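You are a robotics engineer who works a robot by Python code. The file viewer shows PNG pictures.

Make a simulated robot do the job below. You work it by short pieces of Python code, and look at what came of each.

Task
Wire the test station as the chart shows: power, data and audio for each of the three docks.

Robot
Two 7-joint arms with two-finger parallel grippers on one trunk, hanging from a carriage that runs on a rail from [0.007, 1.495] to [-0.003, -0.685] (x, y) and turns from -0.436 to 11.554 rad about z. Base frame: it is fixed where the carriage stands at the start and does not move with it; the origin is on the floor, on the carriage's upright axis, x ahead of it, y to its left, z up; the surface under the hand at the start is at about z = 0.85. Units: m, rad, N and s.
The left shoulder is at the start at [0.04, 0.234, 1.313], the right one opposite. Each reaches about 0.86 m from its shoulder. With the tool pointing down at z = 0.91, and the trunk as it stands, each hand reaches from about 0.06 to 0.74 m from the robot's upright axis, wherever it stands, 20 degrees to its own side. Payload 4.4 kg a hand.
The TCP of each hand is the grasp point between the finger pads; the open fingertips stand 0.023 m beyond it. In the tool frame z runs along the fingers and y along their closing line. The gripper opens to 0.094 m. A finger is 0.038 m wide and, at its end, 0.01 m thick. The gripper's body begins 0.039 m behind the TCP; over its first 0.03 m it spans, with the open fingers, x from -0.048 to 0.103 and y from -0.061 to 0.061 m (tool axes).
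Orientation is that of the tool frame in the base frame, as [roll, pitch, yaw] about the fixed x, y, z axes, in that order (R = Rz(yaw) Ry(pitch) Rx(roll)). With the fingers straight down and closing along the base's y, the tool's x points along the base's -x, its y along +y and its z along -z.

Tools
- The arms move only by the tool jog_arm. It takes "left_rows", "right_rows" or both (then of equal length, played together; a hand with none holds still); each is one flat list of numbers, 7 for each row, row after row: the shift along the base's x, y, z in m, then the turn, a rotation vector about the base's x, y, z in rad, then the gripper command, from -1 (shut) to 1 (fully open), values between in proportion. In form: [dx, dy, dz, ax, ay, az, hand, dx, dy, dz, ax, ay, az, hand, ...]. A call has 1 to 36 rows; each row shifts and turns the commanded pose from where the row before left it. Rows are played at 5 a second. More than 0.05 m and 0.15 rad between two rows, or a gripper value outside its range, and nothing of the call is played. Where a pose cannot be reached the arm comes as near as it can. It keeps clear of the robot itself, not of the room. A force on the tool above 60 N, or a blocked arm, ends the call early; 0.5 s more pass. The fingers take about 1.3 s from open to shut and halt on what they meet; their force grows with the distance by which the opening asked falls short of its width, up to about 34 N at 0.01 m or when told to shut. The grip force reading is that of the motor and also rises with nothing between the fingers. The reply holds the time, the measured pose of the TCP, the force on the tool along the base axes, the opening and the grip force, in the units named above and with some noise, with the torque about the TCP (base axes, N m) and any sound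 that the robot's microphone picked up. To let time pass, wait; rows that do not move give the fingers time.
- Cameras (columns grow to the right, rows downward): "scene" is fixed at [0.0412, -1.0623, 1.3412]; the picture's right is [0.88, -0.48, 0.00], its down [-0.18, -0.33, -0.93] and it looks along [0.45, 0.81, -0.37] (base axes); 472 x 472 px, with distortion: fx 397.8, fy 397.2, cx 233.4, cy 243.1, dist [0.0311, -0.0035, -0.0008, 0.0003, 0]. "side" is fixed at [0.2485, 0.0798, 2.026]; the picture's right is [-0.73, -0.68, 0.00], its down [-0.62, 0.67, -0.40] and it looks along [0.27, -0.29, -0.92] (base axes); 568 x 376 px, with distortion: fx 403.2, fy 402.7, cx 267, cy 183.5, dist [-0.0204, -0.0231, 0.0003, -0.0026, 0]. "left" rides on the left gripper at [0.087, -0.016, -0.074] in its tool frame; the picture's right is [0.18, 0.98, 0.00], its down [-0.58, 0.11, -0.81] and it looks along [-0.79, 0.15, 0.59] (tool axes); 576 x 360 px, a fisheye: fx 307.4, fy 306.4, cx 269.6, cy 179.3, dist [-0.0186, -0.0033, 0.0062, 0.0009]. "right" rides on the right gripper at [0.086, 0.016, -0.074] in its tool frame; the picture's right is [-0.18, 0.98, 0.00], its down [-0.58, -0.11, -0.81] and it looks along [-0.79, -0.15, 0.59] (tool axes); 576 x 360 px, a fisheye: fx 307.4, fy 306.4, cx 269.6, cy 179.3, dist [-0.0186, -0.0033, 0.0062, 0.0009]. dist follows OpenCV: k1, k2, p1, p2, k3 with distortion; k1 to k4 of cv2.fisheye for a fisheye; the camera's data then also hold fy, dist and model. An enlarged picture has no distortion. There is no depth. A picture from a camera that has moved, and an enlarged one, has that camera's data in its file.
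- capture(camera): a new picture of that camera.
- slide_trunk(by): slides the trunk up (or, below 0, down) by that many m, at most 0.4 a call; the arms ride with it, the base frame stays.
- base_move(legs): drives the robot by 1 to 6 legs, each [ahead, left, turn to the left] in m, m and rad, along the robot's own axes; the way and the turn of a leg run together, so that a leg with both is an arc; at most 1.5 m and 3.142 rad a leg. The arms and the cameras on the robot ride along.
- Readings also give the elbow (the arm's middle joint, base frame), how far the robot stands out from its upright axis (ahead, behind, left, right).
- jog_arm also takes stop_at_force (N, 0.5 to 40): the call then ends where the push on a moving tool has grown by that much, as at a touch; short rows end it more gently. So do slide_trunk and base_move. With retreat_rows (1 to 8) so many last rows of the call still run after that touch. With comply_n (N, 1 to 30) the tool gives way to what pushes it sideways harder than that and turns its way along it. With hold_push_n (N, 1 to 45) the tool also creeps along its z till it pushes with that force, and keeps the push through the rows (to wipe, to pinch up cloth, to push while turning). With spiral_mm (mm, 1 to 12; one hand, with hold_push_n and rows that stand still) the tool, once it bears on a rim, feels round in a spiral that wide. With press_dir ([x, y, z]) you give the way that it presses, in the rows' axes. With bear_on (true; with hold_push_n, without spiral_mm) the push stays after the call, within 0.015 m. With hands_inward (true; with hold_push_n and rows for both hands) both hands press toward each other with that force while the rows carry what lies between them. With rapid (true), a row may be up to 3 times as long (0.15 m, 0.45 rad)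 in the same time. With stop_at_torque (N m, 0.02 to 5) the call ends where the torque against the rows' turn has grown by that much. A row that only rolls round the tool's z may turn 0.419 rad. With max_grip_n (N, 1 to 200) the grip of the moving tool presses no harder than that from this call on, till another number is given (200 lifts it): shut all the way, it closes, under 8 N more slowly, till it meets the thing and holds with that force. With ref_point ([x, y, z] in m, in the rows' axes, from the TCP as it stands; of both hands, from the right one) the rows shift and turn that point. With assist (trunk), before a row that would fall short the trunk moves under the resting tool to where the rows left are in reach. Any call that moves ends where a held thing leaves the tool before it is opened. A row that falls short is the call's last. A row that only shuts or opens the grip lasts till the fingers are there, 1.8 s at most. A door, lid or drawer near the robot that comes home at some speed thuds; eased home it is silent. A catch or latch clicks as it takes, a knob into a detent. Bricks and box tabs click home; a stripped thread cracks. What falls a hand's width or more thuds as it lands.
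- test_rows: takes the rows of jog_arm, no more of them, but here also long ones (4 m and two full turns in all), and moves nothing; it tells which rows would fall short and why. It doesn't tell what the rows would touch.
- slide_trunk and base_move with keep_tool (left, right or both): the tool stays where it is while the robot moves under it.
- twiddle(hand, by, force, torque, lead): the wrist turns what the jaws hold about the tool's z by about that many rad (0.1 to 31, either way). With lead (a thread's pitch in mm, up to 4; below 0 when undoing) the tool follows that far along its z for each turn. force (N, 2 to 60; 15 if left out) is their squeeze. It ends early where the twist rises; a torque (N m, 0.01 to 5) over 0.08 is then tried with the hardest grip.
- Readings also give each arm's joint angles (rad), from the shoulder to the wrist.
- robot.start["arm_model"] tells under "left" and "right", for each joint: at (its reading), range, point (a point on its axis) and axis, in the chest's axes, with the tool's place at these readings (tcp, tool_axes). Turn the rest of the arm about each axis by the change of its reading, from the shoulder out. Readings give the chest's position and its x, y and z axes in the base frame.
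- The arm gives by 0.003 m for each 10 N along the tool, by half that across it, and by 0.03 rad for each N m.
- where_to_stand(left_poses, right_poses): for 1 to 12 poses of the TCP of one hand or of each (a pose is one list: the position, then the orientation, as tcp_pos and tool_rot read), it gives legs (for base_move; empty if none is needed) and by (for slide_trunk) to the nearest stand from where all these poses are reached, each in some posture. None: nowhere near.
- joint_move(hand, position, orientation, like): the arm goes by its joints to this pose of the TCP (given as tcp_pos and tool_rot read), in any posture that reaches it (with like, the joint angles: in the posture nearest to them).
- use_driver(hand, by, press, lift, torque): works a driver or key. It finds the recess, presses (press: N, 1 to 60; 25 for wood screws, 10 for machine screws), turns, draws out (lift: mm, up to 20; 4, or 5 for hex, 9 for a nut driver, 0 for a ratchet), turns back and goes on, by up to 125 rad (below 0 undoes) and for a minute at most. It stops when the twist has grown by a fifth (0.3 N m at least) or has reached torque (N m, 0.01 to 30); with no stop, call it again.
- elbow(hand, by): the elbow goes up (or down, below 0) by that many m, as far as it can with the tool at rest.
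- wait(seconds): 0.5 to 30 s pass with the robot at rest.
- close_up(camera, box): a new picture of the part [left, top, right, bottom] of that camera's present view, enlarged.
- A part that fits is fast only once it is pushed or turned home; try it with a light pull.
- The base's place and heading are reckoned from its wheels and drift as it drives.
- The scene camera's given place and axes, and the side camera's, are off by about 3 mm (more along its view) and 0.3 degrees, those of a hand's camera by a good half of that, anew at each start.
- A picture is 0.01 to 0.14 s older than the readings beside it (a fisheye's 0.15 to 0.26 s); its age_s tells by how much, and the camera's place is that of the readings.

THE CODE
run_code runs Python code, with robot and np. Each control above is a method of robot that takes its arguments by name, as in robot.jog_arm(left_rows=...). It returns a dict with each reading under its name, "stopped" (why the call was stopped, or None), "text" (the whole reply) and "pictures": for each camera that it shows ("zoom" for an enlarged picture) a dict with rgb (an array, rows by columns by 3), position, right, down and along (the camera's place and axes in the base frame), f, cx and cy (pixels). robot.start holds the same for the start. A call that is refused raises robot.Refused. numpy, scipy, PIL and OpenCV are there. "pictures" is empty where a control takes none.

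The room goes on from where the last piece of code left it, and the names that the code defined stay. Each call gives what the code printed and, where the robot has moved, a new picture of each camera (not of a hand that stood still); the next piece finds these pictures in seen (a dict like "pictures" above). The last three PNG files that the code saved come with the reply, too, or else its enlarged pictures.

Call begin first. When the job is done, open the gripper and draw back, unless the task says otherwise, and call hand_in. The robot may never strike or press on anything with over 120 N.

Request:
begin()

```text
The code runs in /workdir/runs/start0.
time_s: 0.0
left_tcp_pos: [0.4819, 0.0727, 1.2593]
left_tool_rot: [-3.141, -0.001, -3.14]
left_contact_force: [-0.1, -0.3, -0.1]
left_wrist_torque: [0.02, -0.02, -0.01]
left_width: 0.0941
left_gripper_force: 0.1
left_joint angles: [1.55, 0.445, -1.237, 1.812, 1.632, -1.892, 1.374]
left_elbow: [0.3921, 0.3693, 1.3154]
right_tcp_pos: [0.3732, -0.2483, 1.239]
right_tool_rot: [3.141, 0.001, -3.141]
right_contact_force: [-0.7, 0.6, 0.7]
right_wrist_torque: [0.0, 0.01, -0.01]
right_width: 0.0943
right_gripper_force: 0.1
right_joint angles: [1.257, 0.949, -0.883, 2.302, -1.415, 2.011, -1.817]
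right_elbow: [0.2725, -0.5236, 1.2572]
trunk travel left (down, up): [-0.45, 0.32]
robot x, y, heading: [-0.0032, 0.0037, -0.001]
stands out: [0.53, 0.094, 0.44, 0.603]
chest position: [0.0, 0.0002, 1.3133]
chest axes: [[1.0, 0.0, 0.0], [0.0, 1.0, 0.0], [0.0, 0.0, 1.0]]
at 0 s; pictures: scene, right, left, side
```

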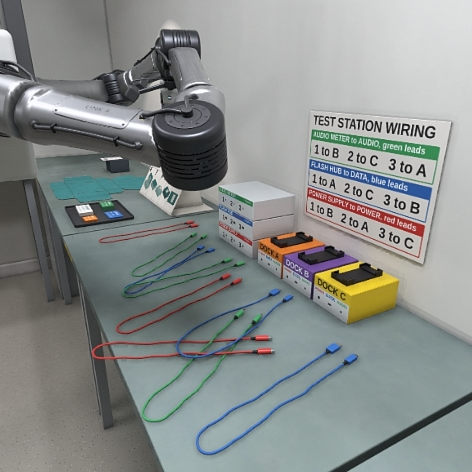

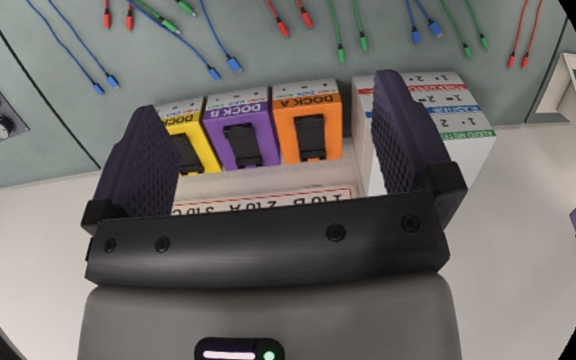

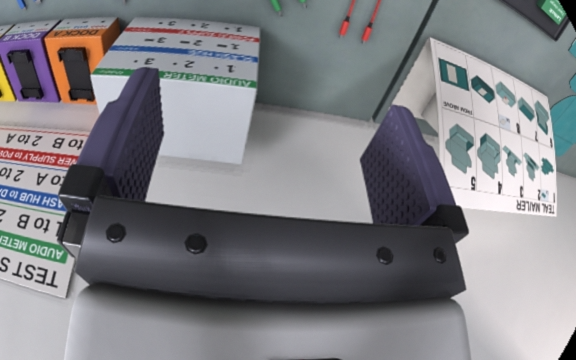

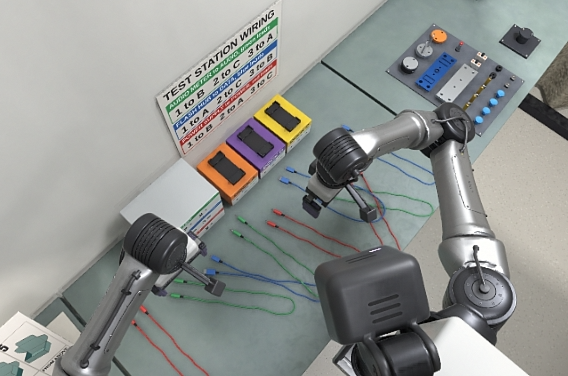

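```python
from PIL import Image
import cv2
print(robot.start.keys())
print(robot.start['arm_model'])
for k,v in robot.start['pictures'].items():
    print(k,{a:b for a,b in v.items() if a!='rgb'})
r=robot.close_up(camera='scene',box=[295,100,460,265])
Image.fromarray(r['pictures']['zoom']['rgb']).save('a.png')
r=robot.close_up(camera='scene',box=[205,170,305,270])
Image.fromarray(r['pictures']['zoom']['rgb']).save('b.png')
r=robot.close_up(camera='scene',box=[250,225,365,340])
Image.fromarray(r['pictures']['zoom']['rgb']).save('c.png')
print(r['text'])
print({a:b for a,b in r['pictures']['zoom'].items() if a!='rgb'})
```

```text
dict_keys(['stopped', 'text', 'time_s', 'left_tcp_pos', 'left_tool_rot', 'left_contact_force', 'left_wrist_torque', 'left_width', 'left_gripper_force', 'left_joint angles', 'left_elbow', 'right_tcp_pos', 'right_tool_rot', 'right_contact_force', 'right_wrist_torque', 'right_width', 'right_gripper_force', 'right_joint angles', 'right_elbow', 'trunk travel left (down, up)', 'robot x, y, heading', 'stands out', 'chest position', 'chest axes', 'pictures', 'arm_model'])
{'left': {'at': [1.54968, 0.44488, -1.23674, 1.81183, 1.63136, -1.89106, 1.37427], 'range': [[-1.15192, 2.96706], [-0.40143, 2.56563], [-2.56563, 2.56563], [0.03491, 2.51327], [-2.86234, 2.86234], [-2.00713, 2.00713], [-3.00197, 3.00197]], 'point': [[0.04, 0.1614, 0.0], [0.04, 0.2344, 0.0], [0.1414, 0.2827, -0.0021], [0.3909, 0.3688, 0.0029], [0.4408, 0.2786, 0.0374], [0.4819, 0.0726, 0.1071], [0.482, 0.0726, 0.0521]], 'axis': [[0.0, -1.0, 0.0], [0.0211, 0.0, 0.9998], [-0.9025, -0.4303, 0.0191], [0.1211, -0.296, -0.9475], [-0.186, 0.9308, -0.3146], [-0.9806, -0.1961, -0.0003], [-0.0002, -0.0003, 1.0]], 'slides': [False, False, False, False, False, False, False], 'tcp': [0.482, 0.0726,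 -0.0549], 'tool_axes': [[-1.0, -0.0009, -0.0002], [-0.0009, 1.0, 0.0003], [0.0002, 0.0003, -1.0]]}, 'right': {'at': [1.25681, 0.94859, -0.88296, 2.30139, -1.41581, 2.00992, -1.81706], 'range': [[-1.15192, 2.96706], [-0.40143, 2.56563], [-2.56563, 2.56563], [0.03491, 2.51327], [-2.86234, 2.86234], [-2.00713, 2.00713], [-3.00197, 3.00197]], 'point': [[0.04, -0.1614, 0.0], [0.04, -0.2343, 0.0], [0.1023, -0.3256, -0.0202], [0.2724, -0.5246, -0.0546], [0.3249, -0.4427, -0.0059], [0.3737, -0.2485, 0.0882], [0.3737, -0.2484, 0.0332]], 'axis': [[0.0, -1.0, 0.0], [-0.3089, 0.0, -0.9511], [0.5543, -0.8126, -0.18], [-0.252, -0.37, 0.8942], [0.2209, 0.8776, 0.4254], [-0.9698, 0.2439, 0.0003], [-0.0002, 0.0003, -1.0]], 'slides': [False, False, False, False, False, False, False], 'tcp': [0.3737, -0.2484, -0.0738], 'tool_axes': [[-1.0, 0.0002, 0.0002], [0.0002, 1.0, 0.0003], [-0.0002, 0.0003, -1.0]]}}
scene {'position': array([ 0.0412, -1.0623,  1.3412]), 'right': array([ 0.8758, -0.4827,  0.    ]), 'down': array([-0.1809, -0.3282, -0.9271]), 'along': array([ 0.4475,  0.812 , -0.3748]), 'f': 397.8, 'cx': 233.4, 'cy': 243.1, 'fy': 397.2, 'dist': array([ 0.0311, -0.0035, -0.0008,  0.0003,  0.    ]), 'model': 'radial', 'age_s': 0.056}
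right {'position': array([ 0.2859, -0.2308,  1.3134]), 'right': array([ 1.838e-01,  9.830e-01, -6.000e-04]), 'down': array([ 0.5827, -0.1084,  0.8054]), 'along': array([ 0.7916, -0.1483, -0.5926]), 'f': 307.4, 'cx': 269.6, 'cy': 179.3, 'fy': 306.4, 'dist': array([-0.0186, -0.0033,  0.0062,  0.0009]), 'model': 'fisheye', 'age_s': 0.217}
left {'position': array([0.3977, 0.0567, 1.3325]), 'right': array([-0.1844,  0.9828, -0.0015]), 'down': array([0.5799, 0.11  , 0.8072]), 'along': array([ 0.7935,  0.148 , -0.5903]), 'f': 307.4, 'cx': 269.6, 'cy': 179.3, 'fy': 306.4, 'dist': array([-0.0186, -0.0033,  0.0062,  0.0009]), 'model': 'fisheye', 'age_s': 0.168}
side {'position': array([0.2485, 0.0798, 2.026 ]), 'right': array([-0.7328, -0.6805,  0.    ]), 'down': array([-0.6237,  0.6716, -0.3998]), 'along': array([ 0.2721, -0.293 , -0.9166]), 'f': 403.2, 'cx': 267.0, 'cy': 183.5, 'fy': 402.7, 'dist': array([-0.0204, -0.0231,  0.0003, -0.0026,  0.    ]), 'model': 'radial', 'age_s': 0.076}
4.10 times; it has an f, cx and cy of its own
{'position': array([ 0.0412, -1.0623,  1.3412]), 'right': array([ 0.8758, -0.4827,  0.    ]), 'down': array([-0.1809, -0.3282, -0.9271]), 'along': array([ 0.4475,  0.812 , -0.3748]), 'f': 1632.7, 'cx': -67.2, 'cy': 74.1, 'age_s': 0.056}
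at 0 s; pictures: a.png, b.png, c.png
```

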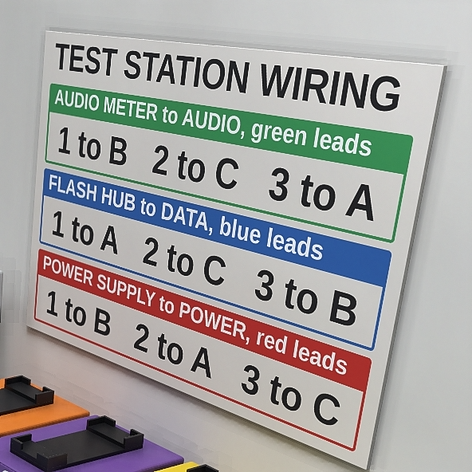

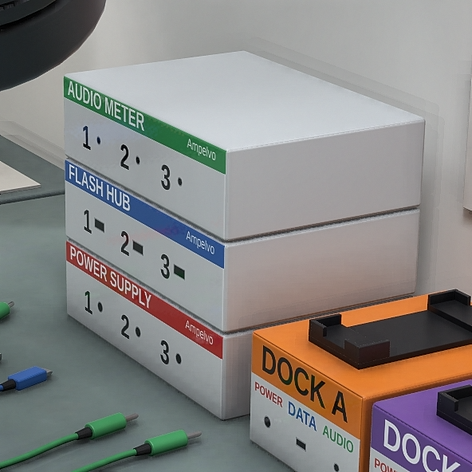

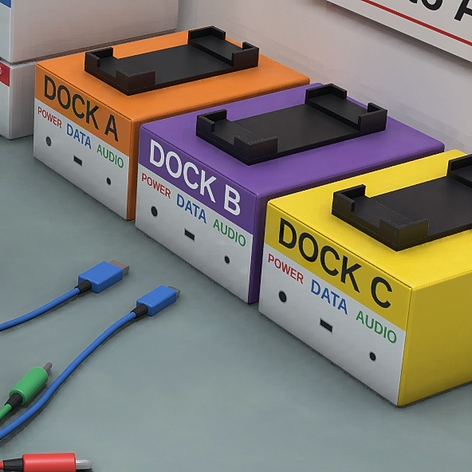

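```python
def zoom(cam,box,fn=None):
    r=robot.close_up(camera=cam,box=[int(b) for b in box])
    p=r['pictures']['zoom']
    if fn: Image.fromarray(p['rgb']).save(fn)
    return p
z1=zoom('scene',[80,200,260,380],'a.png')
z2=zoom('scene',[200,265,380,445],'b.png')
z3=zoom('side',[120,110,460,376],'c.png')
```

```text
at 0 s; pictures: a.png, b.png, c.png
```

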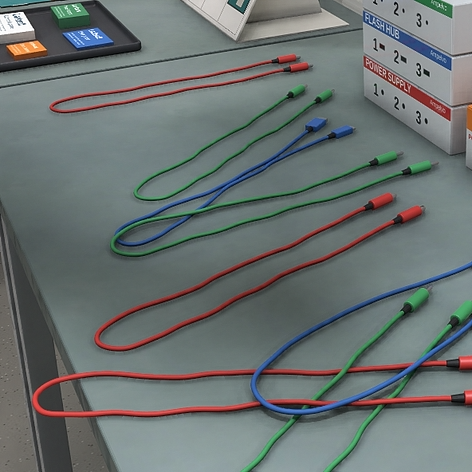

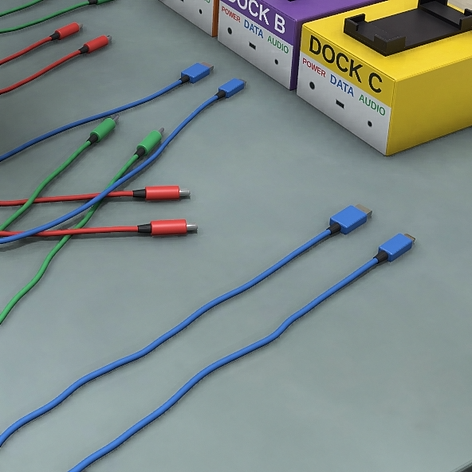

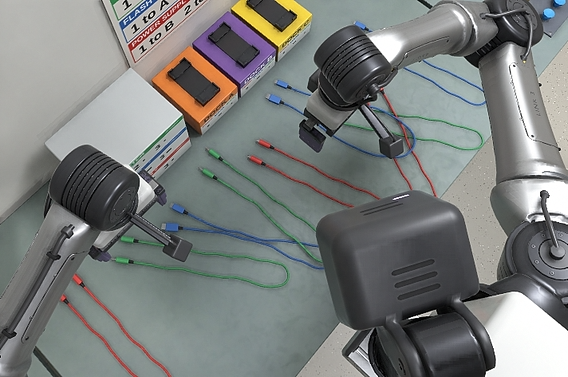

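```python
from scipy.spatial.transform import Rotation as Rot
np.set_printoptions(precision=4,suppress=True,linewidth=150)
def Kmat(p): return np.array([[p['f'],0,p['cx']],[0,p.get('fy',p['f']),p['cy']],[0,0,1.]])
def Rcam(p): return np.array([p['right'],p['down'],p['along']],float).T
def ray(p,uv):
    uv=np.array(uv,float).reshape(-1,1,2)
    m=p.get('model')
    if m=='fisheye': n=cv2.fisheye.undistortPoints(uv,Kmat(p),np.array(p['dist'],float).reshape(4,1))
    elif m=='radial': n=cv2.undistortPoints(uv,Kmat(p),np.array(p['dist'],float))
    else: n=cv2.undistortPoints(uv,Kmat(p),None)
    n=n.reshape(-1,2); d=np.c_[n,np.ones(len(n))]@Rcam(p).T
    d/=np.linalg.norm(d,axis=1)[:,None]
    return d[0] if len(d)==1 else d
def onplane(p,uv,val,ax=2):
    d=np.atleast_2d(ray(p,uv)); o=np.array(p['position'])
    P=o+d*((val-o[ax])/d[:,ax])[:,None]
    return P[0] if len(P)==1 else P
def proj(p,P):
    P=np.atleast_2d(np.array(P,float)); c=(P-p['position'])@Rcam(p)
    m=p.get('model')
    if m=='fisheye': uv=cv2.fisheye.projectPoints(c.reshape(-1,1,3),np.zeros(3),np.zeros(3),Kmat(p),np.array(p['dist'],float).reshape(4,1))[0]
    elif m=='radial': uv=cv2.projectPoints(c.reshape(-1,1,3),np.zeros(3),np.zeros(3),Kmat(p),np.array(p['dist'],float))[0]
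    else: uv=cv2.projectPoints(c.reshape(-1,1,3),np.zeros(3),np.zeros(3),Kmat(p),None)[0]
    uv=uv.reshape(-1,2)
    return uv[0] if len(uv)==1 else uv
def tri(obs):
    A=np.zeros((3,3));b=np.zeros(3)
    L=[]
    for p,uv in obs:
        d=ray(p,uv);M=np.eye(3)-np.outer(d,d);A+=M;b+=M@p['position'];L.append((M,p['position']))
    X=np.linalg.solve(A,b)
    return X,[round(float(np.linalg.norm(M@(X-o))),4) for M,o in L]
S=robot.start['pictures']
zb=zoom('scene',[205,170,305,270]); zc=zoom('scene',[250,225,365,340])
print('stack base corners',onplane(zb,[(68,314),(222,420)],0.85))
print('dock base',onplane(zc,[(34,157),(128,220),(135,226),(249,303),(259,311),(397,407)],0.85))
print('plugs',onplane(z1,[(288,59),(299,67),(296,92),(325,96),(316,124),(342,132),(386,159),(420,168),(382,201),(411,214),(418,298),(462,313)],0.855))
print('plugs2',onplane(z2,[(197,73),(232,87),(162,193),(168,227),(350,218),(397,246)],0.855))
print('loops',onplane(z1,[(50,108),(134,193),(111,242),(96,341),(34,400),(252,385)],0.852))
print('table edge',onplane(S['scene'],[(70,255),(162,470),(330,472),(472,393)],0.85))
print(tri([(zb,(226,149)),(z3,(184,117))]))
print(tri([(zb,(424,116)),(z3,(129,68))]))
print(tri([(zc,(412,288)),(z3,(310,17))]))
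print(tri([(z1,(386,159)),(z3,(208,172))]))
print(tri([(z1,(411,214)),(z3,(264,143))]))
```

```text
stack base corners [[ 0.6142  0.0771  0.85  ]
 [ 0.6148 -0.1369  0.85  ]]
dock base [[ 0.6147 -0.1711  0.85  ]
 [ 0.6165 -0.2842  0.85  ]
 [ 0.6156 -0.2934  0.85  ]
 [ 0.617  -0.4079  0.85  ]
 [ 0.6162 -0.4181  0.85  ]
 [ 0.6158 -0.5328  0.85  ]]
plugs [[ 0.5795  0.2497  0.855 ]
 [ 0.5795  0.2107  0.855 ]
 [ 0.5366  0.1225  0.855 ]
 [ 0.5636  0.0909  0.855 ]
 [ 0.5141  0.0105  0.855 ]
 [ 0.5309 -0.027   0.855 ]
 [ 0.5404 -0.1205  0.855 ]
 [ 0.5619 -0.1596  0.855 ]
 [ 0.4878 -0.2103  0.855 ]
 [ 0.4999 -0.2498  0.855 ]
 [ 0.4285 -0.389   0.855 ]
 [ 0.4494 -0.4273  0.855 ]]
plugs2 [[ 0.5534 -0.3472  0.855 ]
 [ 0.5668 -0.3847  0.855 ]
 [ 0.4214 -0.4921  0.855 ]
 [ 0.4025 -0.53    0.855 ]
 [ 0.528  -0.5869  0.855 ]
 [ 0.5353 -0.6282  0.855 ]]
loops [[ 0.2441  0.2277  0.852 ]
 [ 0.2709 -0.0627  0.852 ]
 [ 0.2227 -0.1564  0.852 ]
 [ 0.1699 -0.3149  0.852 ]
 [ 0.1108 -0.3693  0.852 ]
 [ 0.2595 -0.4306  0.852 ]]
table edge [[ 0.1437  0.1573  0.85  ]
 [ 0.1445 -0.6735  0.85  ]
 [ 0.3427 -0.7857  0.85  ]
 [ 0.6537 -0.7865  0.85  ]]
(array([ 0.6176, -0.1323,  1.0269]), [0.0007, 0.0007])
(array([ 0.7701, -0.1299,  1.0283]), [0.0034, 0.0034])
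(array([ 0.6227, -0.5275,  0.9183]), [0.0009, 0.0009])
(array([ 0.5488, -0.1135,  0.8519]), [0.0044, 0.0044])
(array([ 0.5058, -0.2453,  0.8526]), [0.0031, 0.0031])
at 0 s; pictures: 008_zoom.png, 009_zoom.png
```

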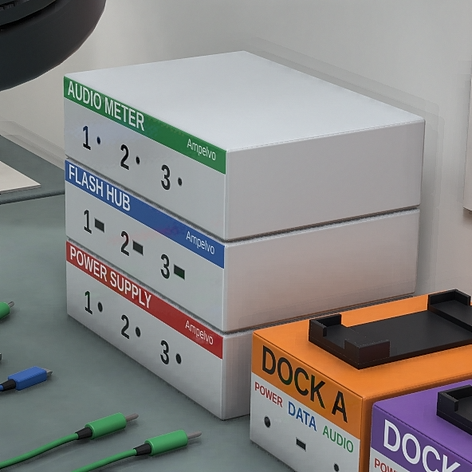

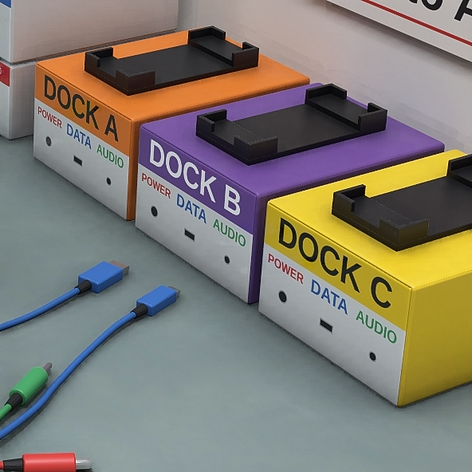

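```python
ST={'r':robot.start}
def upd(r):
    ST['r']=r; return r
def pose(h,r=None):
    r=r or ST['r']
    return np.array(r[h+'_tcp_pos'],float),Rot.from_euler('xyz',r[h+'_tool_rot'])
R0=Rot.from_matrix(np.array([[-1,0,0],[0,1,0],[0,0,-1.]]))
def ori(tilt=0,yaw=0,roll=0):
    # degrees; tilt>0: fingers point forward (+x) ; yaw about z; roll about the heading axis
    return Rot.from_euler('z',yaw,degrees=True)*Rot.from_euler('x',roll,degrees=True)*Rot.from_euler('y',-tilt,degrees=True)*R0
G={'left':1.0,'right':1.0}
def gcmd(w): return float(np.clip(w/0.094*2-1,-1,1))
def mkrows(p0,R_0,p1,R_1,g,step=0.04,astep=0.12,nmin=1):
    dp=np.array(p1)-p0; dr=(R_1*R_0.inv()).as_rotvec()
    n=max(nmin,int(np.ceil(np.linalg.norm(dp)/step)),int(np.ceil(np.linalg.norm(dr)/astep)))
    return [list(dp/n)+list(dr/n)+[g] for _ in range(n)]
def flat(rows): return [float(x) for r in rows for x in r]
def brief(h,r=None):
    r=r or ST['r']; p,R=pose(h,r)
    e=(R*R0.inv()).as_euler('yxz',degrees=True)
    print(h,'t=%.1f'%r['time_s'],p,'tilt/roll/yaw',np.round([-e[0],e[1],e[2]],1),'F',r[h+'_contact_force'],'w',r[h+'_width'],'g',r[h+'_gripper_force'],'STOP:'+str(r['stopped']) if r['stopped'] else '')
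def jog(h,rows,**kw):
    r=None
    for i in range(0,len(rows),36):
        r=upd(robot.jog_arm(**{h+'_rows':flat(rows[i:i+36])},**kw))
        if r['stopped']: break
    return r
def goto(h,p=None,R=None,g=None,step=0.04,astep=0.12,quiet=False,**kw):
    p0,R_0=pose(h)
    if g is not None: G[h]=g
    r=jog(h,mkrows(p0,R_0,p0 if p is None else p,R_0 if R is None else R,G[h],step,astep),**kw)
    if not quiet or r['stopped']: brief(h)
    return r
def test(h,p,R):
    p0,R_0=pose(h)
    return robot.test_rows(**{h+'_rows':flat(mkrows(p0,R_0,p,R,G[h],0.1,0.3))})['text']
print(ori(30).as_matrix())
print(test('right',[0.45,-0.35,1.0],ori(20)))
print(test('right',[0.58,-0.35,0.89],ori(20)))
print(test('right',[0.58,0.02,0.89],ori(20)))
print(test('right',[0.58,-0.5,0.89],ori(20)))
r=goto('right',[0.45,-0.35,1.02],ori(0))
print(r['text'])
```

```text
[[-0.866  0.     0.5  ]
 [ 0.     1.     0.   ]
 [-0.5    0.    -0.866]]
every row is in reach
every row is in reach
every row is in reach
every row is in reach
right t=1.9 [ 0.4508 -0.3507  1.0167] tilt/roll/yaw [-0.1  0.   0.1] F [-0.3, -0.1, -0.7] w 0.0943 g 0.0 
time_s: 1.9
left_tcp_pos: [0.4819, 0.0728, 1.2594]
left_tool_rot: [-3.141, -0.001, -3.14]
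left_contact_force: [0.5, -0.2, -0.1]
left_wrist_torque: [-0.01, 0.0, -0.01]
left_width: 0.0941
left_gripper_force: 0.0
left_joint angles: [1.546, 0.445, -1.239, 1.813, 1.628, -1.888, 1.374]
left_elbow: [0.3913, 0.3694, 1.3154]
right_tcp_pos: [0.4508, -0.3507, 1.0167]
right_tool_rot: [3.141, -0.001, -3.139]
right_contact_force: [-0.3, -0.1, -0.7]
right_wrist_torque: [0.03, 0.01, 0.02]
right_width: 0.0943
right_gripper_force: 0.0
right_joint angles: [0.949, 1.119, -1.19, 1.941, -1.878, 1.492, -2.36]
right_elbow: [0.2016, -0.5585, 1.2139]
right joints allow a turn about the tool's z of: [5.411, -0.698]
trunk travel left (down, up): [-0.45, 0.32]
robot x, y, heading: [-0.0032, 0.0037, -0.001]
stands out: [0.53, 0.094, 0.44, 0.636]
chest position: [0.0013, 0.001, 1.3154]
chest axes: [[1.0, 0.0, 0.0], [0.0, 1.0, 0.0], [0.0, 0.0, 1.0]]
at 2 s; pictures: scene, right, side
```

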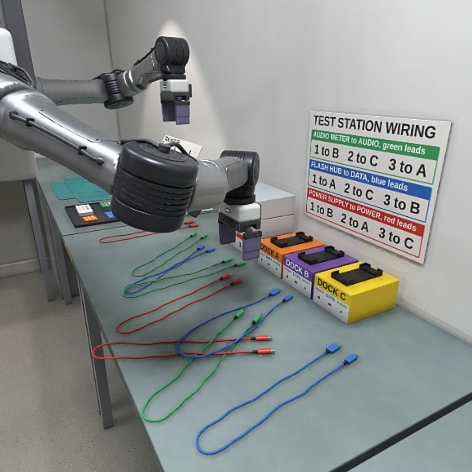

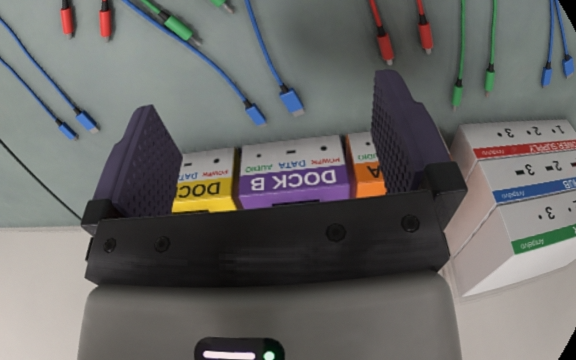

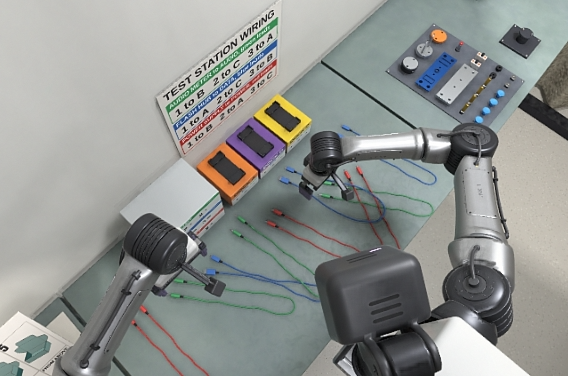

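```python
r=goto('right',[0.36,-0.50,1.05],ori(0,-28))
p,R=pose('right')
uv=proj(S['scene'],p+[0,0,0.05]);print(uv)
zg=zoom('scene',[uv[0]-85,uv[1]-95,uv[0]+65,uv[1]+55])
im=Image.fromarray(zg['rgb']).resize((944,944),Image.LANCZOS);im.save('a.png')
uv=proj(S['scene'],p+[0,0,0.01]);print(uv)
zg2=zoom('scene',[uv[0]-39,uv[1]-39,uv[0]+39,uv[1]+39])
im=np.array(Image.fromarray(zg2['rgb']).resize((944,944),Image.LANCZOS))
for x in (-0.019,0,0.019):
  for z in (0.023,0,-0.039):
    q=proj(zg2,p+R.apply([x,-0.057,z]))*2
    cv2.circle(im,(int(q[0]),int(q[1])),4,(255,255,0),-1)
Image.fromarray(im).save('b.png')
```

```text
right t=3.4 [ 0.3612 -0.5011  1.0518] tilt/roll/yaw [  0.3   0.3 -28.5] F [0.5, 0.0, -1.0] w 0.0943 g 0.0 
[238.8104 231.4898]
[238.6946 252.6727]
at 3 s; pictures: scene, right, side, a.png, b.png
```

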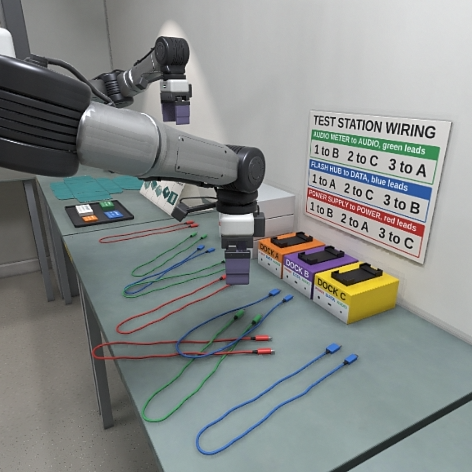

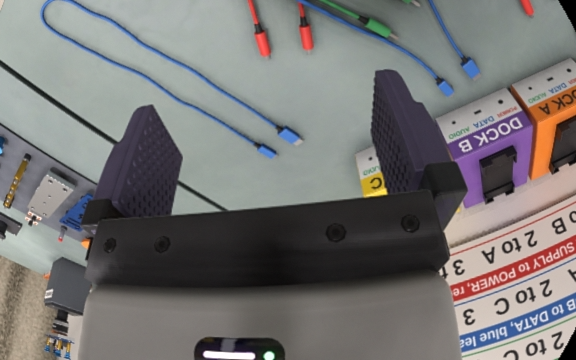

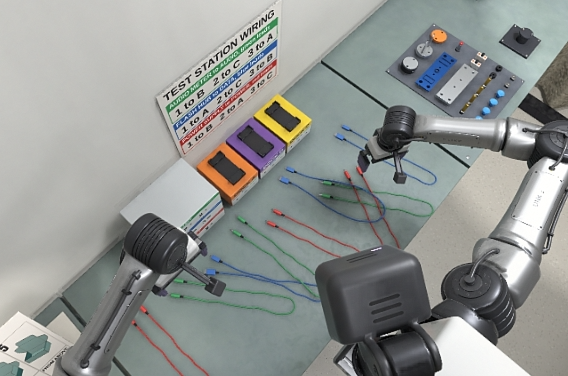

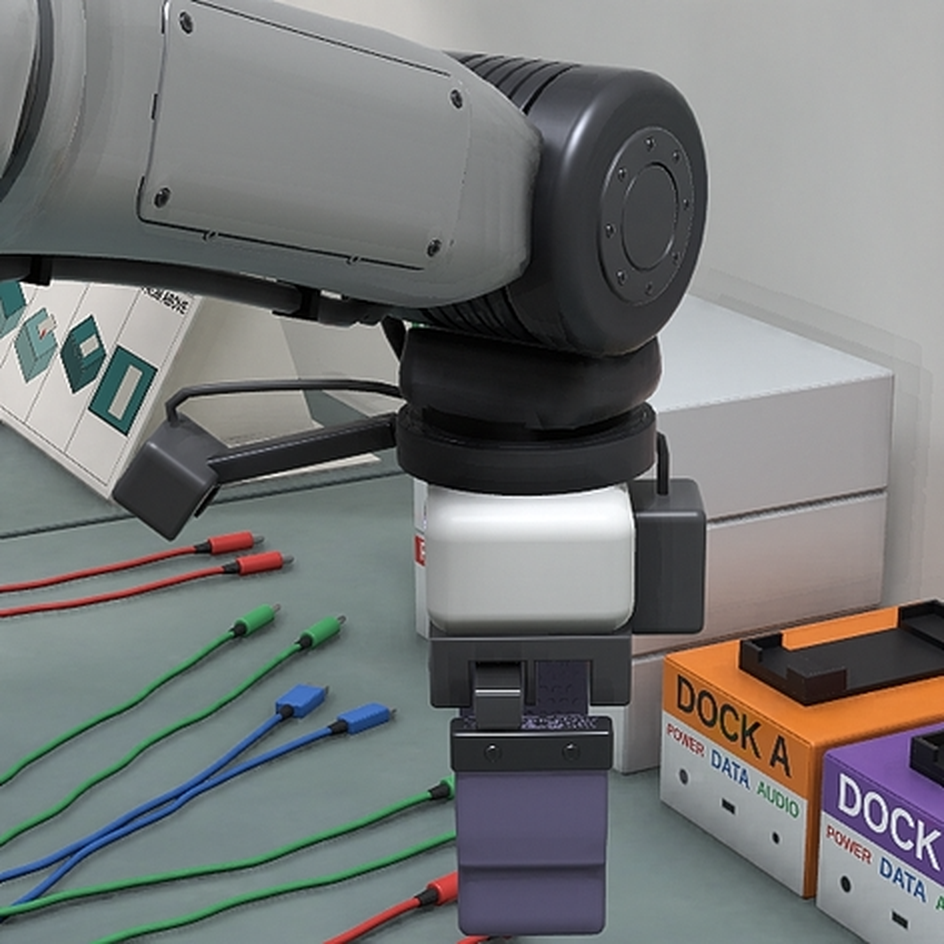

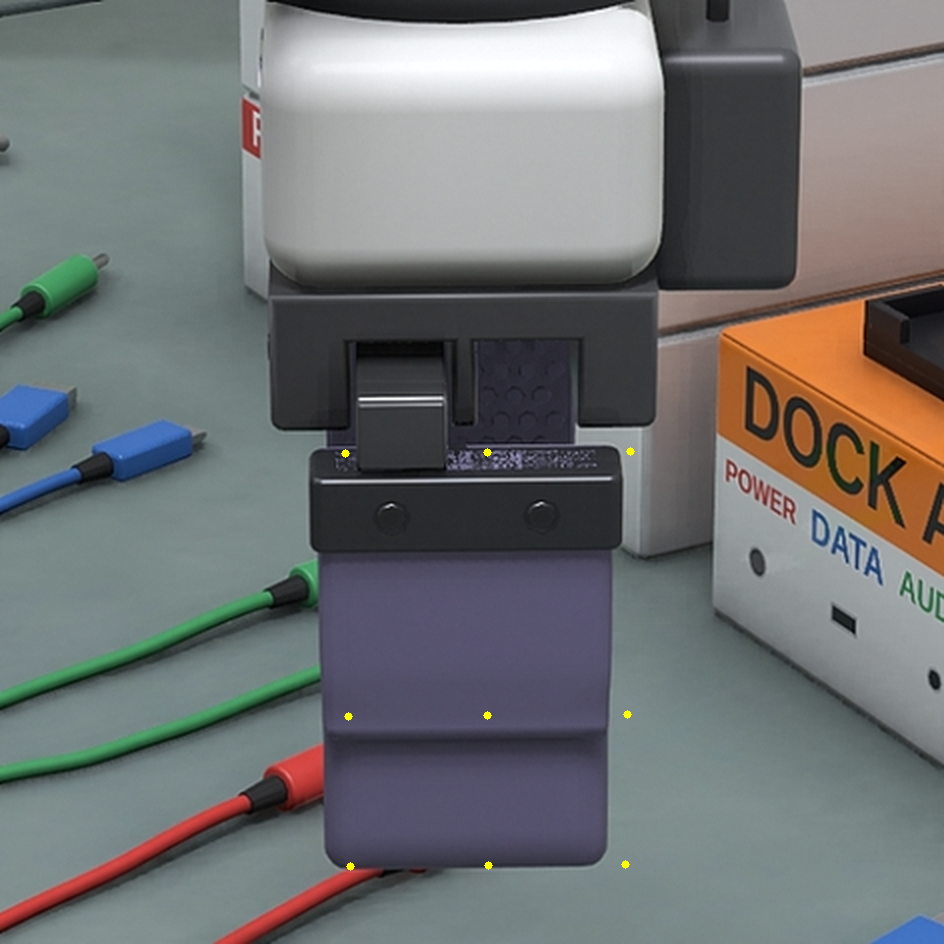

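```python
PORT={}
for n,uv in dict(a1=(99,141),a2=(138,160),a3=(180,182),d1=(100,225),d2=(138,247),d3=(179,271),p1=(100,306),p2=(138,331),p3=(178,358)).items(): PORT[n]=onplane(zb,uv,0.617,0)+[0,0.003,0]
for n,uv in dict(Ap=(48,141),Ad=(78,160),Aa=(109,181),Bp=(154,211),Bd=(189,235),Ba=(227,260),Cp=(283,297),Cd=(326,326),Ca=(373,356)).items(): PORT[n]=onplane(zc,uv,0.617,0)+[0,0.003,0]
for k,v in PORT.items(): print(k,v)
def cap(cam):
    r=robot.capture(camera=cam); return r['pictures'][cam]
def zoomat(cam,P,w=96,full=None):
    full=full or cap(cam)
    H,W=full['rgb'].shape[:2]
    uv=proj(full,P); h=w*H/W
    l=np.clip(uv[0]-w/2,0,W-w); t=np.clip(uv[1]-h/2,0,H-h)
    return zoom(cam,[round(l),round(t),round(l+w),round(t+h)])
def save(ims,fn,cols=2,sc=1):
    ims=[i['rgb'] if isinstance(i,dict) else i for i in ims]
    H=max(i.shape[0] for i in ims);W=max(i.shape[1] for i in ims)
    rows=(len(ims)+cols-1)//cols
    out=np.zeros((H*rows,W*min(cols,len(ims)),3),np.uint8)
    for k,i in enumerate(ims): out[k//cols*H:k//cols*H+i.shape[0],k%cols*W:k%cols*W+i.shape[1]]=i
    if sc!=1: out=cv2.resize(out,None,fx=sc,fy=sc,interpolation=cv2.INTER_CUBIC)
    Image.fromarray(out).save(fn)
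r=goto('right',[0.55,-0.35,0.93],ori(15,0))
robot.wait(seconds=0.5)
f=cap('right')
zs=[zoomat('right',PORT[k],96,f) for k in ('Bp','Bd','Ba')]+[zoomat('right',PORT['Bd'],200,f)]
save(zs,'a.png')
print({a:b for a,b in zs[0].items() if a!='rgb'})
print({a:b for a,b in f.items() if a!='rgb'})
```

```text
a1 [0.617  0.0351 0.9908]
a2 [ 0.617  -0.0197  0.9915]
a3 [ 0.617  -0.0746  0.9912]
d1 [0.617  0.0345 0.9309]
d2 [ 0.617  -0.0198  0.9312]
d3 [ 0.617  -0.0744  0.9313]
p1 [0.617  0.0354 0.8706]
p2 [ 0.617  -0.0199  0.8708]
p3 [ 0.617  -0.0741  0.8706]
Ap [ 0.617  -0.1822  0.8676]
Ad [ 0.617  -0.2202  0.8684]
Aa [ 0.617  -0.2573  0.8682]
Bp [ 0.617  -0.3078  0.8683]
Bd [ 0.617  -0.3446  0.8679]
Ba [ 0.617  -0.3821  0.8682]
Cp [ 0.617  -0.4335  0.8684]
Cd [ 0.617  -0.4702  0.8683]
Ca [ 0.617  -0.5075  0.8691]
right t=5.2 [ 0.5467 -0.3506  0.9297] tilt/roll/yaw [14.7 -0.5  0.1] F [0.4, 0.0, 0.2] w 0.0943 g 0.0 
{'position': array([ 0.4429, -0.3344,  0.9789]), 'right': array([0.1755, 0.9837, 0.0383]), 'down': array([ 0.3572, -0.0999,  0.9287]), 'along': array([ 0.9174, -0.1493, -0.3689]), 'f': 1623.7, 'cx': -162.0, 'cy': 655.6, 'age_s': 0.242}
{'position': array([ 0.4429, -0.3344,  0.9789]), 'right': array([0.1755, 0.9837, 0.0383]), 'down': array([ 0.3572, -0.0999,  0.9287]), 'along': array([ 0.9174, -0.1493, -0.3689]), 'f': 307.4, 'cx': 269.6, 'cy': 179.3, 'fy': 306.4, 'dist': array([-0.0186, -0.0033,  0.0062,  0.0009]), 'model': 'fisheye', 'age_s': 0.242}
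at 6 s; pictures: scene, right, side, a.png
```

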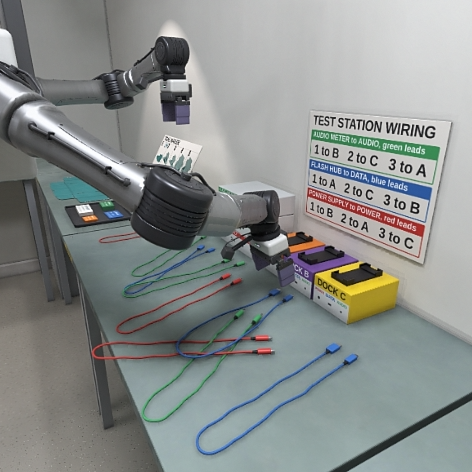

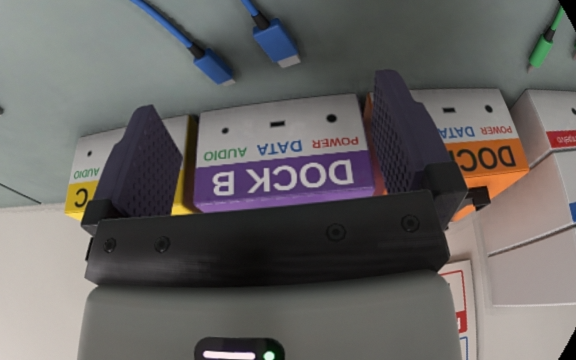

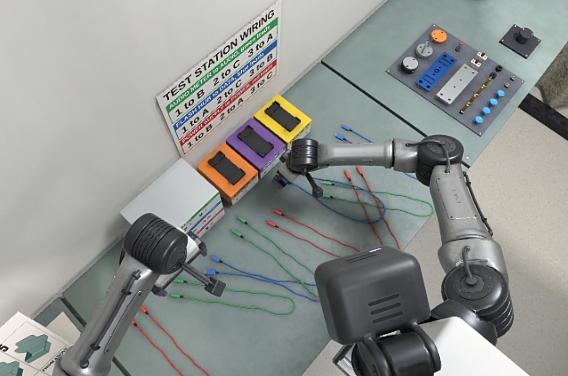

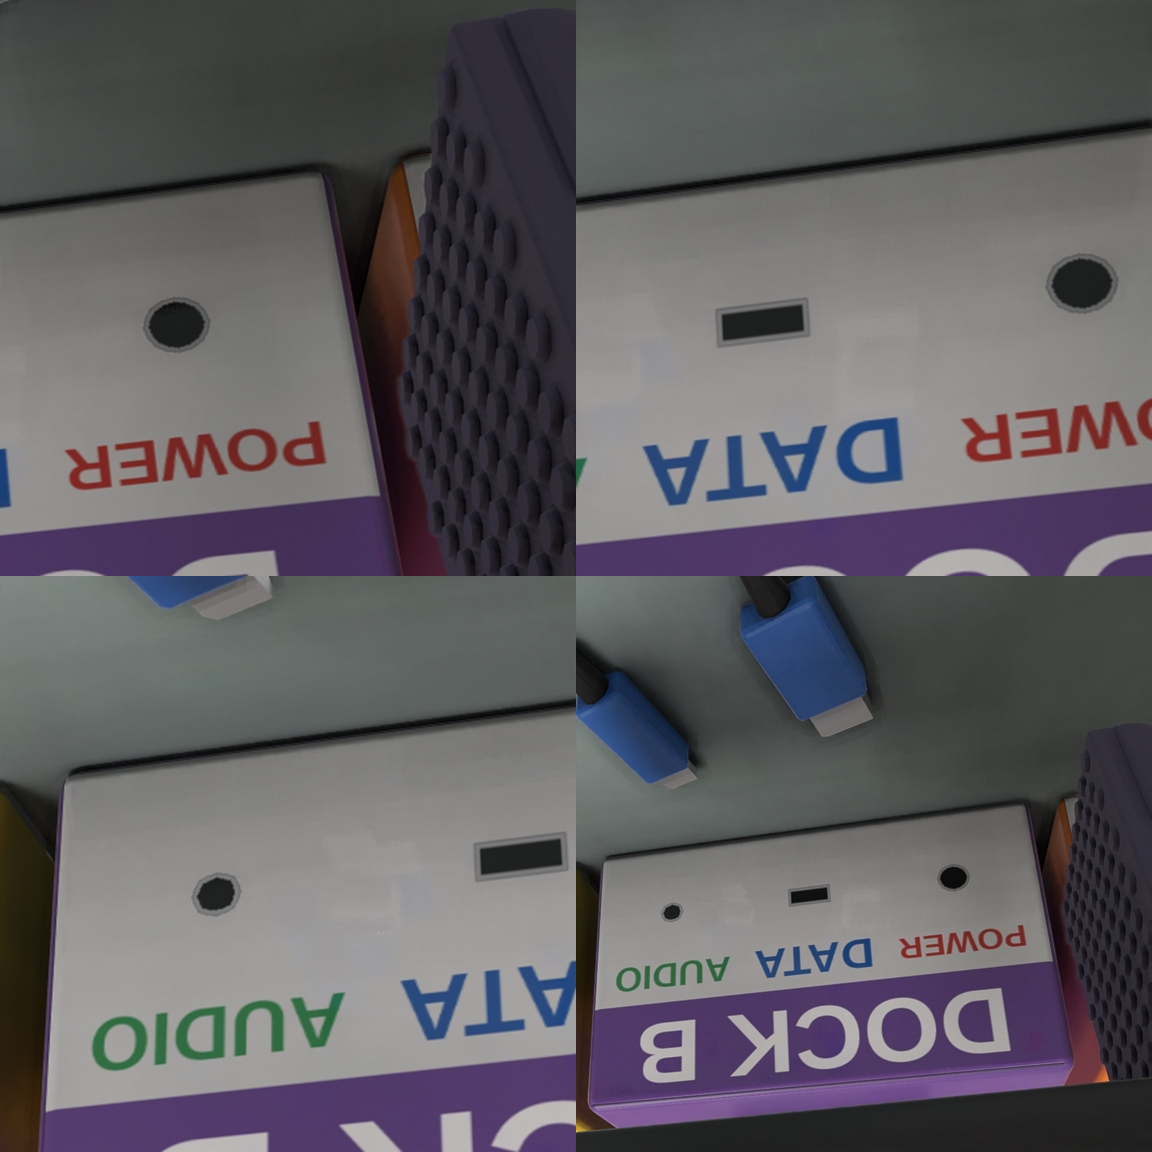

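```python
for z,k,uv in zip(zs,('Bp','Bd','Ba'),[(176,324),(186,322),(216,317)]):
    print(k,proj(z,PORT[k]),onplane(z,uv,0.617,0),PORT[k],z['f'],z['cx'],z['cy'])
def zoomat(cam,P,w=60,full=None):
    full=full or cap(cam)
    H,W=full['rgb'].shape[:2]
    uv=proj(full,P)
    l=int(round(np.clip(uv[0]-w/2,0,W-w))); t=int(round(np.clip(uv[1]-w/2,0,H-w)))
    return zoom(cam,[l,t,l+w,t+w])
for w in (60,96):
    z=zoomat('right',PORT['Bd'],w,f);print(w,z['rgb'].shape,z['f'],proj(z,PORT['Bd']))
for i in range(4):
    r=upd(robot.wait(seconds=0.5));f=cap('right');print(r['right_tcp_pos'],r['right_tool_rot'],f['position'],f['along'])
save([z],'a.png')
```

```text
Bp [271.2962 298.7814] [ 0.617  -0.3194  0.8701] [ 0.617  -0.3078  0.8683] 1623.7 -162.0 655.6
Bd [281.2957 295.1905] [ 0.617  -0.3558  0.8698] [ 0.617  -0.3446  0.8679] 1758.8 139.7 642.2
Ba [298.4709 296.3183] [ 0.617  -0.3922  0.8695] [ 0.617  -0.3821  0.8682] 1761.2 473.5 600.6
60 (576, 576, 3) 2148.7 [282.6853 293.4636]
96 (576, 576, 3) 1709.9 [279.1589 301.8384]
[0.5464, -0.351, 0.9297] [-3.132, 0.257, -3.135] [ 0.4428 -0.3343  0.9789] [ 0.9174 -0.1493 -0.3689]
[0.5464, -0.351, 0.9297] [-3.132, 0.257, -3.135] [ 0.4428 -0.3343  0.9789] [ 0.9173 -0.1495 -0.3689]
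[0.5464, -0.351, 0.9297] [-3.132, 0.257, -3.135] [ 0.4428 -0.3343  0.979 ] [ 0.9174 -0.1494 -0.3689]
[0.5464, -0.351, 0.9297] [-3.132, 0.257, -3.135] [ 0.4428 -0.3343  0.9789] [ 0.9173 -0.1494 -0.3689]
at 8 s; pictures: scene, side, a.png
```

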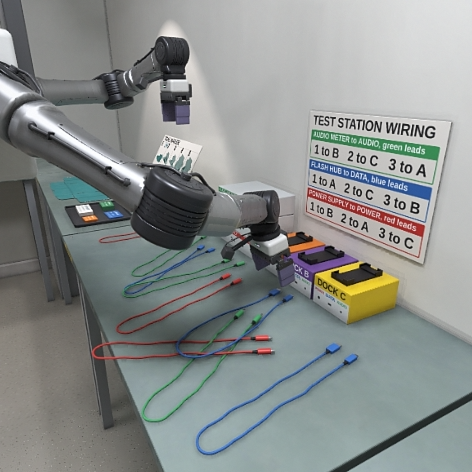

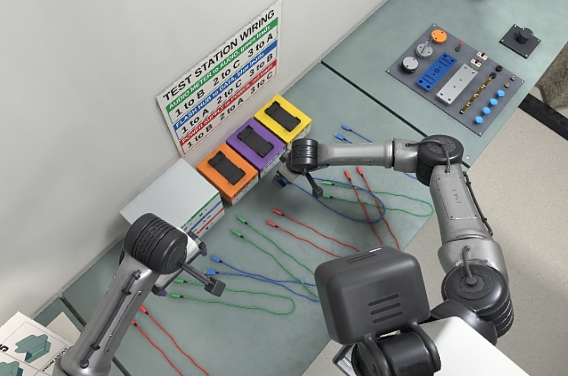

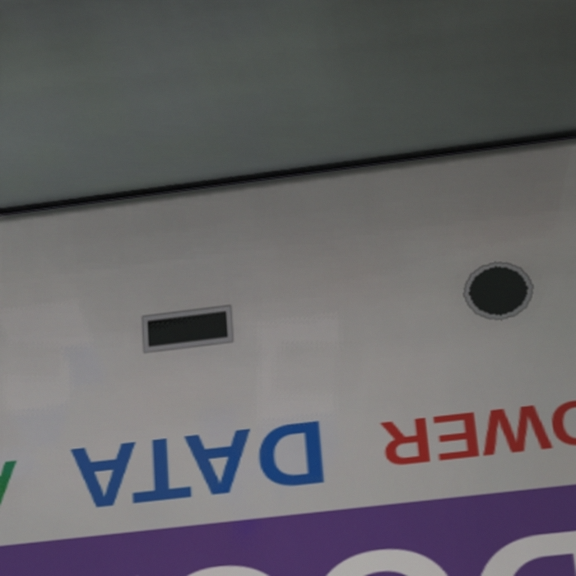

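```python
goto('left',[0.36,0.42,1.22],ori(0,0))
def rectify(p,C,eu,ev,half=(0.012,0.012),res=0.00005):
    nu=int(2*half[0]/res);nv=int(2*half[1]/res)
    u=(np.arange(nu)-(nu-1)/2)*res;v=(np.arange(nv)-(nv-1)/2)*res
    U,V=np.meshgrid(u,v)
    P=np.array(C)+U.reshape(-1,1)*np.array(eu)+V.reshape(-1,1)*np.array(ev)
    if p.get('model'): uv=proj(p,P)
    else:
        c=(P-p['position'])@Rcam(p); uv=c[:,:2]/c[:,2:]*p['f']+[p['cx'],p['cy']]
    im=cv2.remap(p['rgb'],uv[:,0].reshape(nv,nu).astype('f4'),uv[:,1].reshape(nv,nu).astype('f4'),cv2.INTER_LINEAR,borderValue=(255,0,255))
    back=lambda i,j: np.array(C)+(i-(nu-1)/2)*res*np.array(eu)+(j-(nv-1)/2)*res*np.array(ev)
    return im,back
SZ={'p':(6.0,6.0),'a':(4.0,4.0),'d':(9.0,3.2),'u':(12.6,5.2)}
def kind(k): return ('u' if k[0]=='d' else k[0]) if k[0] in 'pad' else k[1]
def findport(z,k,C=None,half=0.014,dbg=None):
    C=PORT[k] if C is None else C
    res=0.00005
    im,back=rectify(z,C,[0,-1,0],[0,0,-1],(half,half),res)
    g=cv2.GaussianBlur(im.max(2),(0,0),1.0).astype(float)
    wh=np.percentile(g[g<254],70); 
    m=(g<wh*0.5).astype(np.uint8)
    m=cv2.morphologyEx(m,cv2.MORPH_CLOSE,np.ones((5,5),np.uint8))
    cs,_=cv2.findContours(m,cv2.RETR_EXTERNAL,cv2.CHAIN_APPROX_NONE)
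    best=None;w0,h0=SZ[kind(k)]
    for c in cs:
        x,y,w,h=cv2.boundingRect(c)
        if x==0 or y==0 or x+w==m.shape[1] or y+h==m.shape[0]: continue
        M=cv2.moments(c)
        if M['m00']<500: continue
        fill=M['m00']/(w*h)
        e=abs(w*.05-w0)+abs(h*.05-h0)
        if e<2.0 and fill>0.68 and (best is None or e<best[0]): best=(e,M['m10']/M['m00'],M['m01']/M['m00'],w*.05,h*.05)
    if dbg is not None:
        im=im.copy()
        if best: cv2.drawMarker(im,(int(best[1]),int(best[2])),(255,255,0),cv2.MARKER_CROSS,20,1)
        dbg.append(cv2.resize(im,(280,280)))
    if best is None: return None
    X=back(best[1],best[2])
    return X,proj(z,X),best[3:]
for k in PORT: PORT[k]=PORT[k]+[0,-0.010,0.0015]
OBS=[]
def look(keys,dbg=None,cam='right',w=70):
    upd(robot.wait(seconds=0.5)); f=cap(cam)
    out={}
    for k in keys:
        uv=proj(f,PORT[k])
        if not(20<uv[0]<556 and 20<uv[1]<215): continue
        z=zoomat(cam,PORT[k],w,f); d=findport(z,k,dbg=dbg)
        if d is not None:
            OBS.append((k,{a:b for a,b in z.items() if a!='rgb'},d[1],cam)); out[k]=d[0]; print(' ',k,d[0],np.round(d[2],2))
    return out
dbg=[]
B=('Bp','Bd','Ba')
look(B,dbg)
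for p,R in [([0.555,-0.355,0.905],ori(15,0)),([0.55,-0.33,0.91],ori(10,-25)),([0.55,-0.385,0.91],ori(10,25)),([0.56,-0.355,0.93],ori(0,0))]:
    goto('right',p,R); look(B,dbg)
save(dbg,'a.png',3)
```

```text
left t=10.2 [0.3593 0.4214 1.2196] tilt/roll/yaw [ 0.1 -0.1 -0. ] F [0.0, -0.1, 0.8] w 0.0941 g 0.0 
  Bp [ 0.617  -0.319   0.8705] [6.7  6.55]
  Bd [ 0.617  -0.3553  0.8703] [9.4 3.6]
  Ba [ 0.617  -0.3917  0.8701] [4.6  4.45]
right t=11.3 [ 0.5567 -0.3538  0.9059] tilt/roll/yaw [14.9 -0.   0.3] F [-0.3, 0.3, 0.4] w 0.0943 g 0.1 
  Bp [ 0.617  -0.32    0.8692] [6.65 6.55]
  Bd [ 0.617  -0.3561  0.869 ] [9.4  3.55]
  Ba [ 0.617  -0.3924  0.8689] [4.6  4.45]
right t=13.0 [ 0.5507 -0.3304  0.9096] tilt/roll/yaw [  9.9   0.4 -25.6] F [-0.2, -0.7, 0.2] w 0.0943 g 0.0 
  Bp [ 0.617  -0.3204  0.869 ] [6.75 6.6 ]
  Bd [ 0.617  -0.3569  0.8688] [9.55 3.6 ]
  Ba [ 0.617  -0.3937  0.8685] [4.65 4.45]
right t=15.9 [ 0.5476 -0.3849  0.91  ] tilt/roll/yaw [10.1 -0.2 25.3] F [0.6, 0.2, 0.1] w 0.0943 g 0.0 
  Bp [ 0.617  -0.3212  0.8718] [6.6  6.45]
  Bd [ 0.617  -0.3569  0.8715] [9.25 3.5 ]
  Ba [ 0.617  -0.3928  0.8714] [4.55 4.4 ]
right t=17.7 [ 0.562  -0.356   0.9313] tilt/roll/yaw [-0.2 -0.2 -0.4] F [-0.3, -0.1, -0.2] w 0.0943 g 0.1 
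  Bp [ 0.617  -0.3196  0.8699] [6.6  6.45]
  Bd [ 0.617  -0.3557  0.8696] [9.4  3.55]
  Ba [ 0.617  -0.3921  0.8692] [4.55 4.45]
at 18 s; pictures: scene, right, left, side, a.png
```

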